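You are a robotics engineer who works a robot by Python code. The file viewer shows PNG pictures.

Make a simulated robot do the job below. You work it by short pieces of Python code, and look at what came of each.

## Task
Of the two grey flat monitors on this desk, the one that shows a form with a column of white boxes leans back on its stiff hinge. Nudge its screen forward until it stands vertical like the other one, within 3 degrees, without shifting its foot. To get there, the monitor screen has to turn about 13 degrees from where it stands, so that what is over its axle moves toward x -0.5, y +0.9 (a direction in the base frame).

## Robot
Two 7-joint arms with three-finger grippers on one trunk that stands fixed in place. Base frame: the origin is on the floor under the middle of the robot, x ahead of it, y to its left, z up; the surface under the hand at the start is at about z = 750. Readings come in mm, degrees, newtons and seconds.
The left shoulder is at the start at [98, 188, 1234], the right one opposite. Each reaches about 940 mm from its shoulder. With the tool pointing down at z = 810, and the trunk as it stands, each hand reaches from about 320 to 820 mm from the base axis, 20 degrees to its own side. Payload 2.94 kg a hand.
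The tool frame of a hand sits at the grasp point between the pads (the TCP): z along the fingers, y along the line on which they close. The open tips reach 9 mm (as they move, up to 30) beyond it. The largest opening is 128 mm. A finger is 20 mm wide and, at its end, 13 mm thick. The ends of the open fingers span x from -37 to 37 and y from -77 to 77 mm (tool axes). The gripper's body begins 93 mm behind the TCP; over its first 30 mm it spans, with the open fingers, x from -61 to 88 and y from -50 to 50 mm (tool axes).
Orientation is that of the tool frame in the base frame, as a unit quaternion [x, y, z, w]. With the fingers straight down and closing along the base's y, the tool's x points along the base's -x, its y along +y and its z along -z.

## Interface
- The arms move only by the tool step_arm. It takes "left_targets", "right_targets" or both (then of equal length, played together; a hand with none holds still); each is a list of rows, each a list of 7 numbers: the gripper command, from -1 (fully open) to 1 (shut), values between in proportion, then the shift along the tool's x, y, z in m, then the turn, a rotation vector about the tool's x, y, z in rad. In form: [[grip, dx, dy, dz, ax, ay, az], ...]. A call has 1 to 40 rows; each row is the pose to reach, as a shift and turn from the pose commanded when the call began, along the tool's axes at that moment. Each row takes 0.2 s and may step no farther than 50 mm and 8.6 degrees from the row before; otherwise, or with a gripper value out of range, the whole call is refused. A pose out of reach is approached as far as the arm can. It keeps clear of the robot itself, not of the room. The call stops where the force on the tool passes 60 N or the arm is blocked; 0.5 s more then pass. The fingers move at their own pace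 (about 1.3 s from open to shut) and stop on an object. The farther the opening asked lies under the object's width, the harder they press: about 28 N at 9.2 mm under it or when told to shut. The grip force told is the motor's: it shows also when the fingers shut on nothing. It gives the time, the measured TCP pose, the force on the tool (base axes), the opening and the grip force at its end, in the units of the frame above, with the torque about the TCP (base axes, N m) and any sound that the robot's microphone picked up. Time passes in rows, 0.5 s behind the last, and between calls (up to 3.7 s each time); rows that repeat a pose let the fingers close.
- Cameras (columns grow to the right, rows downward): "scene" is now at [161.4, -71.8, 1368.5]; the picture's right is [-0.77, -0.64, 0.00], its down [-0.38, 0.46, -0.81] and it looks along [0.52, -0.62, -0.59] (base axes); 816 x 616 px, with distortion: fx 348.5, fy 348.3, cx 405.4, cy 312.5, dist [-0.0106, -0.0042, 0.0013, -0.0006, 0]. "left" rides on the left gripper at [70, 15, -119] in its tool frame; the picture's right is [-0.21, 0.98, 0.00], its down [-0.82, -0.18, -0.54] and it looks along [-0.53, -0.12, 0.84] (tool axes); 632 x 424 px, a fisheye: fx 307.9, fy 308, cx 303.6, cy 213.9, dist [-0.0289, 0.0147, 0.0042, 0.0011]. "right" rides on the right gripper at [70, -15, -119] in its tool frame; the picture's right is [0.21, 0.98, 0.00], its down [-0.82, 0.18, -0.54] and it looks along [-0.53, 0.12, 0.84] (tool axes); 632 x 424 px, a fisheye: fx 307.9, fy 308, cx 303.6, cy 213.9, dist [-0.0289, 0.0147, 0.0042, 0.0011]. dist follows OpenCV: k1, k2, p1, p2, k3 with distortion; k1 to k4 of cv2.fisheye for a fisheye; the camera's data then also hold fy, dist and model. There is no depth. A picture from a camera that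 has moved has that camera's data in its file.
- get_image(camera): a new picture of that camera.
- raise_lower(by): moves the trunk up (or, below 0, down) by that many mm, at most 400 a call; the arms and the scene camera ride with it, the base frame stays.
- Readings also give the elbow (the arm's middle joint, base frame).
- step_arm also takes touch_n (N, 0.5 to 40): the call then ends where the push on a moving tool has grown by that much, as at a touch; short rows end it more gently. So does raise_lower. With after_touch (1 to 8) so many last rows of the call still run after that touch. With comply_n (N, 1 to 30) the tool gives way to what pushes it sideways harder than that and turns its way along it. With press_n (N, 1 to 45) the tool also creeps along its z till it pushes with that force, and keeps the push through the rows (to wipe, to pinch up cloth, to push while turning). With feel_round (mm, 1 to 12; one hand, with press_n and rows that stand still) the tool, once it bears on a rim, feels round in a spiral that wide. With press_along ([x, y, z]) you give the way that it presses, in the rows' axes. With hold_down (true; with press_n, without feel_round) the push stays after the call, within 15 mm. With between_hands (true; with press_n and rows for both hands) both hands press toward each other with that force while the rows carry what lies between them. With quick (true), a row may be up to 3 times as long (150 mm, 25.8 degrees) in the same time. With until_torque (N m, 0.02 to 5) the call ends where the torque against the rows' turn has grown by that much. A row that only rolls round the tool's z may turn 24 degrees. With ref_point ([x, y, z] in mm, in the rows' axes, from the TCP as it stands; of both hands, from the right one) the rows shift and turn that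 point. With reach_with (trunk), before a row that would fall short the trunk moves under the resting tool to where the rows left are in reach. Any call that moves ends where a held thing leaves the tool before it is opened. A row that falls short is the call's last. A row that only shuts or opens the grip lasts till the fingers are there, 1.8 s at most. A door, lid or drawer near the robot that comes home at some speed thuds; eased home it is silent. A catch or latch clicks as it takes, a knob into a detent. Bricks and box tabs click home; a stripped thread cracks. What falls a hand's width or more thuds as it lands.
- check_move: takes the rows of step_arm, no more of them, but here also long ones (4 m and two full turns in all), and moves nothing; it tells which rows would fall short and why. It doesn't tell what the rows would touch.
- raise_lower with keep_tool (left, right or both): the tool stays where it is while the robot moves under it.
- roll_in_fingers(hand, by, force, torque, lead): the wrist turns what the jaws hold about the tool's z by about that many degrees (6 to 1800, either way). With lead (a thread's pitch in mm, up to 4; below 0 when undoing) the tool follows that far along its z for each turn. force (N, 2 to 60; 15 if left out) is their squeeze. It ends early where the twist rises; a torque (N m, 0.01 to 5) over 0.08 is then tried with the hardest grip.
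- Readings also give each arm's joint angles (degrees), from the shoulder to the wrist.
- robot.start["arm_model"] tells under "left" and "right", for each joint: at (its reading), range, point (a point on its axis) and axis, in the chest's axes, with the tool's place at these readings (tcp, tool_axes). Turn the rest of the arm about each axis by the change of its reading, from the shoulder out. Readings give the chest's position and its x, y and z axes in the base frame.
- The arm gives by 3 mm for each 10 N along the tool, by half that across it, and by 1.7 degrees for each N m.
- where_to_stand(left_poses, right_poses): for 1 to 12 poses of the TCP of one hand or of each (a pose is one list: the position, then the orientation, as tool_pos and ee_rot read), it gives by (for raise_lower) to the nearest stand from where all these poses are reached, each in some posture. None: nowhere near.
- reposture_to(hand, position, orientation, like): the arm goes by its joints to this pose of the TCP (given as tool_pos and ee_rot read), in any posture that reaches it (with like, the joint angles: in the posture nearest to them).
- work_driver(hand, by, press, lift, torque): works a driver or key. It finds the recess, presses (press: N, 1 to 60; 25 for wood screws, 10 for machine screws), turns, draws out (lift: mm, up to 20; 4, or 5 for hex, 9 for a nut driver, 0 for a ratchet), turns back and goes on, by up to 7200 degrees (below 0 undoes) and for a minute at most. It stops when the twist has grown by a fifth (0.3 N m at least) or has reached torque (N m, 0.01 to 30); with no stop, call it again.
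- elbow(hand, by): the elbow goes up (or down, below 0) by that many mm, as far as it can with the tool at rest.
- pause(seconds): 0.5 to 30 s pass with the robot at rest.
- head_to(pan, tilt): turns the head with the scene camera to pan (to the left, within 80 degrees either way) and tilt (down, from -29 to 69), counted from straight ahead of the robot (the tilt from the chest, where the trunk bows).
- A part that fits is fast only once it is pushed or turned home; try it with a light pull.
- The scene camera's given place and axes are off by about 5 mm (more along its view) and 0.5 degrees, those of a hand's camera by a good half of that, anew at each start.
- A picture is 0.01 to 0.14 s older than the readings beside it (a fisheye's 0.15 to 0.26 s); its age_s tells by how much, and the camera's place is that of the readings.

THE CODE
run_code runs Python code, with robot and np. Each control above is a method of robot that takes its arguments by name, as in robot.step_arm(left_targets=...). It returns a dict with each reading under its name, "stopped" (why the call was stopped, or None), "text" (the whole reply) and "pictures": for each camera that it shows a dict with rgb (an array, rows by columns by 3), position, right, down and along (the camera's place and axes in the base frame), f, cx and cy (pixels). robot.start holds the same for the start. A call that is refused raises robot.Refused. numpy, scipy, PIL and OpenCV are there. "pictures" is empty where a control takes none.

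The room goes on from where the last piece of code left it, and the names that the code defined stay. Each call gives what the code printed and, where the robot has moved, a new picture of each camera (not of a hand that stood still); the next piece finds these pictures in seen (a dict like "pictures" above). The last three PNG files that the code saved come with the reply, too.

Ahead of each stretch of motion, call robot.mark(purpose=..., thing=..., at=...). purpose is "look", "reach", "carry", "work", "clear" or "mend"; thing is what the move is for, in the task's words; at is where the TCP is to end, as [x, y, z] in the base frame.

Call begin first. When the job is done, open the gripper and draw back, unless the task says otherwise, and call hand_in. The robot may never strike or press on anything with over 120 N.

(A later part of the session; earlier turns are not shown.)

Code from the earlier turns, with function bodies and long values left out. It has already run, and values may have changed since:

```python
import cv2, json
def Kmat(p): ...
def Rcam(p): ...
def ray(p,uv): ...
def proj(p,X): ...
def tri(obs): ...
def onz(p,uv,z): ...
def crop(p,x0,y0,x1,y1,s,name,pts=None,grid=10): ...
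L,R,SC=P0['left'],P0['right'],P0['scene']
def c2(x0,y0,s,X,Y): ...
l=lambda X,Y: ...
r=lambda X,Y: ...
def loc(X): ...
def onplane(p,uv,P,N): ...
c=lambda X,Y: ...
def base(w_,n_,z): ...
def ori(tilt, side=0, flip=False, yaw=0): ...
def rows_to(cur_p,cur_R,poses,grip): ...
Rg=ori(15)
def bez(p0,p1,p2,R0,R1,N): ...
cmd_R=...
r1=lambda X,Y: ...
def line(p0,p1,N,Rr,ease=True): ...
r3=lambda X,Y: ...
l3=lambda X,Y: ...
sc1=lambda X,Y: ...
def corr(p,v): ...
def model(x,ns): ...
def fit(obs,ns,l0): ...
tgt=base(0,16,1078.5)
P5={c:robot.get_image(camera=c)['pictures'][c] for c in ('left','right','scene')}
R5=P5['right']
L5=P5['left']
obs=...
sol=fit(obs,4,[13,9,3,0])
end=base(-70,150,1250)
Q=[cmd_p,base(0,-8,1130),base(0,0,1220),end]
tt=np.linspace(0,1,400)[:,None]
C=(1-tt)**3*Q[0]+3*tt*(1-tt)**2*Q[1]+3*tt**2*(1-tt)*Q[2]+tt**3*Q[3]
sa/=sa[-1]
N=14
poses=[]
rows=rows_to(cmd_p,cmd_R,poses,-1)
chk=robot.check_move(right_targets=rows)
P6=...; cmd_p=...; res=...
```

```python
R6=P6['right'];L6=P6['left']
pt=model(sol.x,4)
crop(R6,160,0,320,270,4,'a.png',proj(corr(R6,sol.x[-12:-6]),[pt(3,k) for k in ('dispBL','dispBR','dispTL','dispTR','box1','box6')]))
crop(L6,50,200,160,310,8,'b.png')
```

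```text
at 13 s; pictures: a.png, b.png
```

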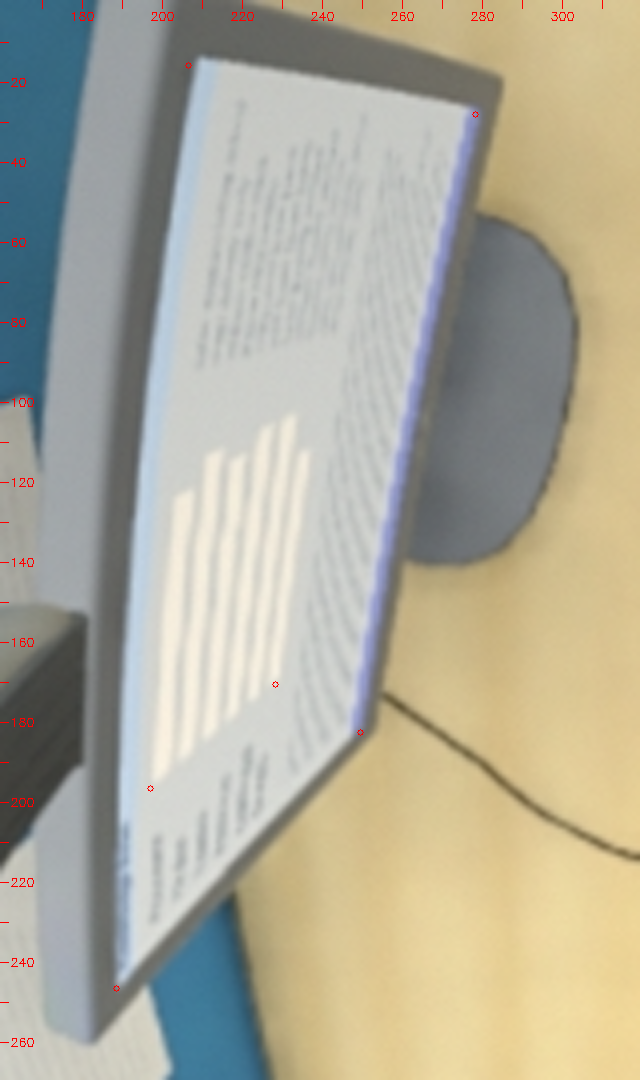

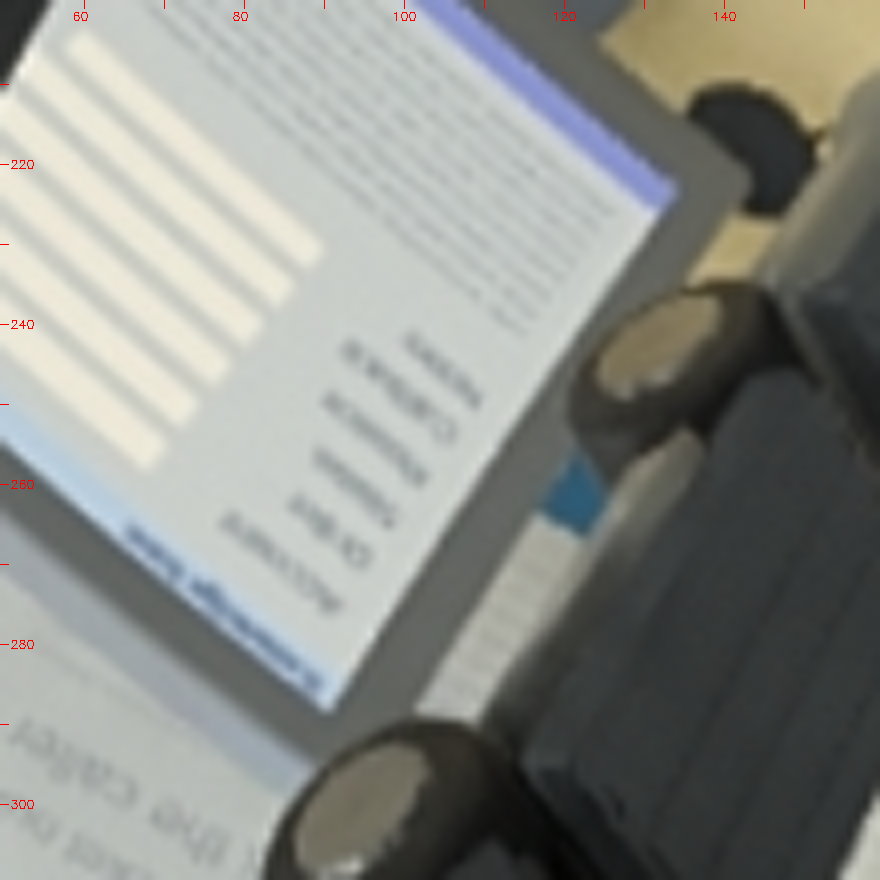

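```python
r6=lambda X,Y:c2(160,0,4,X,Y)
obs+=[(4,'L',L6,'box1',l3(149,474)),(4,'L',L6,'dispBL',l3(680,191)),(4,'L',L6,'dispTL',l3(330,714)),(4,'L',L6,'box6',l3(328,248)),
(4,'R',R6,'dispTR',r6(197,57)),(4,'R',R6,'dispBR',r6(479,108)),(4,'R',R6,'dispBL',r6(363,727)),(4,'R',R6,'dispTL',r6(117,988)),(4,'R',R6,'box1',r6(152,787)),(4,'R',R6,'BR',r6(504,77))]
sol=fit(obs,5,[13,9,3,0,0])
# foot outline shift, left camera start vs now
def edge(p,a,b):
    t=np.linspace(0,1,200);pts_=np.array(a)+t[:,None]*(np.array(b)-np.array(a))
    g=p['rgb'].astype(np.float32)[...,0]
    v=cv2.remap(g,pts_[:,0:1].astype(np.float32),pts_[:,1:2].astype(np.float32),cv2.INTER_LINEAR).ravel()
    th=(v[:30].mean()+v[-30:].mean())/2;i=np.argmax(v>th);return loc(onz(p,pts_[i],755))[:2]
for a,b in [((95,147),(95,136)),((116,159),(123,152)),((130,184),(141,184)),((87,152),(80,146))]:
    print(edge(L,a,b),edge(L6,a,b))
L7=robot.get_image(camera='left')['pictures']['left']; crop(L7,50,200,160,310,8,'b.png')
```

```text
rms 0.4325999496353804
[ -0.431   0.218 -69.153 931.695  47.873 -73.947 305.86  227.701  79.862
 205.77  110.8   169.093 -27.418]
leans [13.723  9.592  3.528 -0.068 -0.459] +- [0.181 0.215 0.204 0.21  0.174]
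[[ 0.021 -0.061 -0.155  0.399  0.526  0.435]
 [-0.151  0.058  0.069 -2.905 -1.358 -0.357]
 [ 0.12   0.09   0.022  0.555 -0.763  0.102]]
[-76.781   9.725] [-76.67    9.257]
[ 6.965 27.396] [ 6.718 27.304]
[90.63 -5.64] [90.275 -5.7  ]
[-98.48  -39.453] [-98.403 -39.34 ]
at 13 s; pictures: b.png
```

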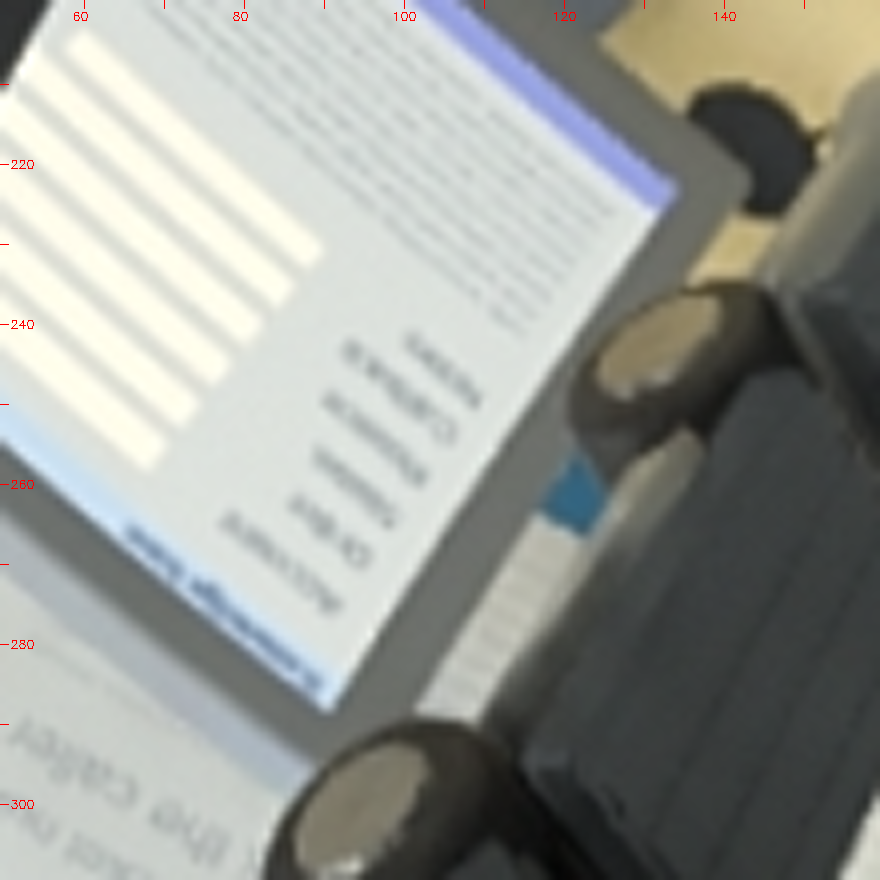

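Request:
hand_in()

```text
Handed in.
```

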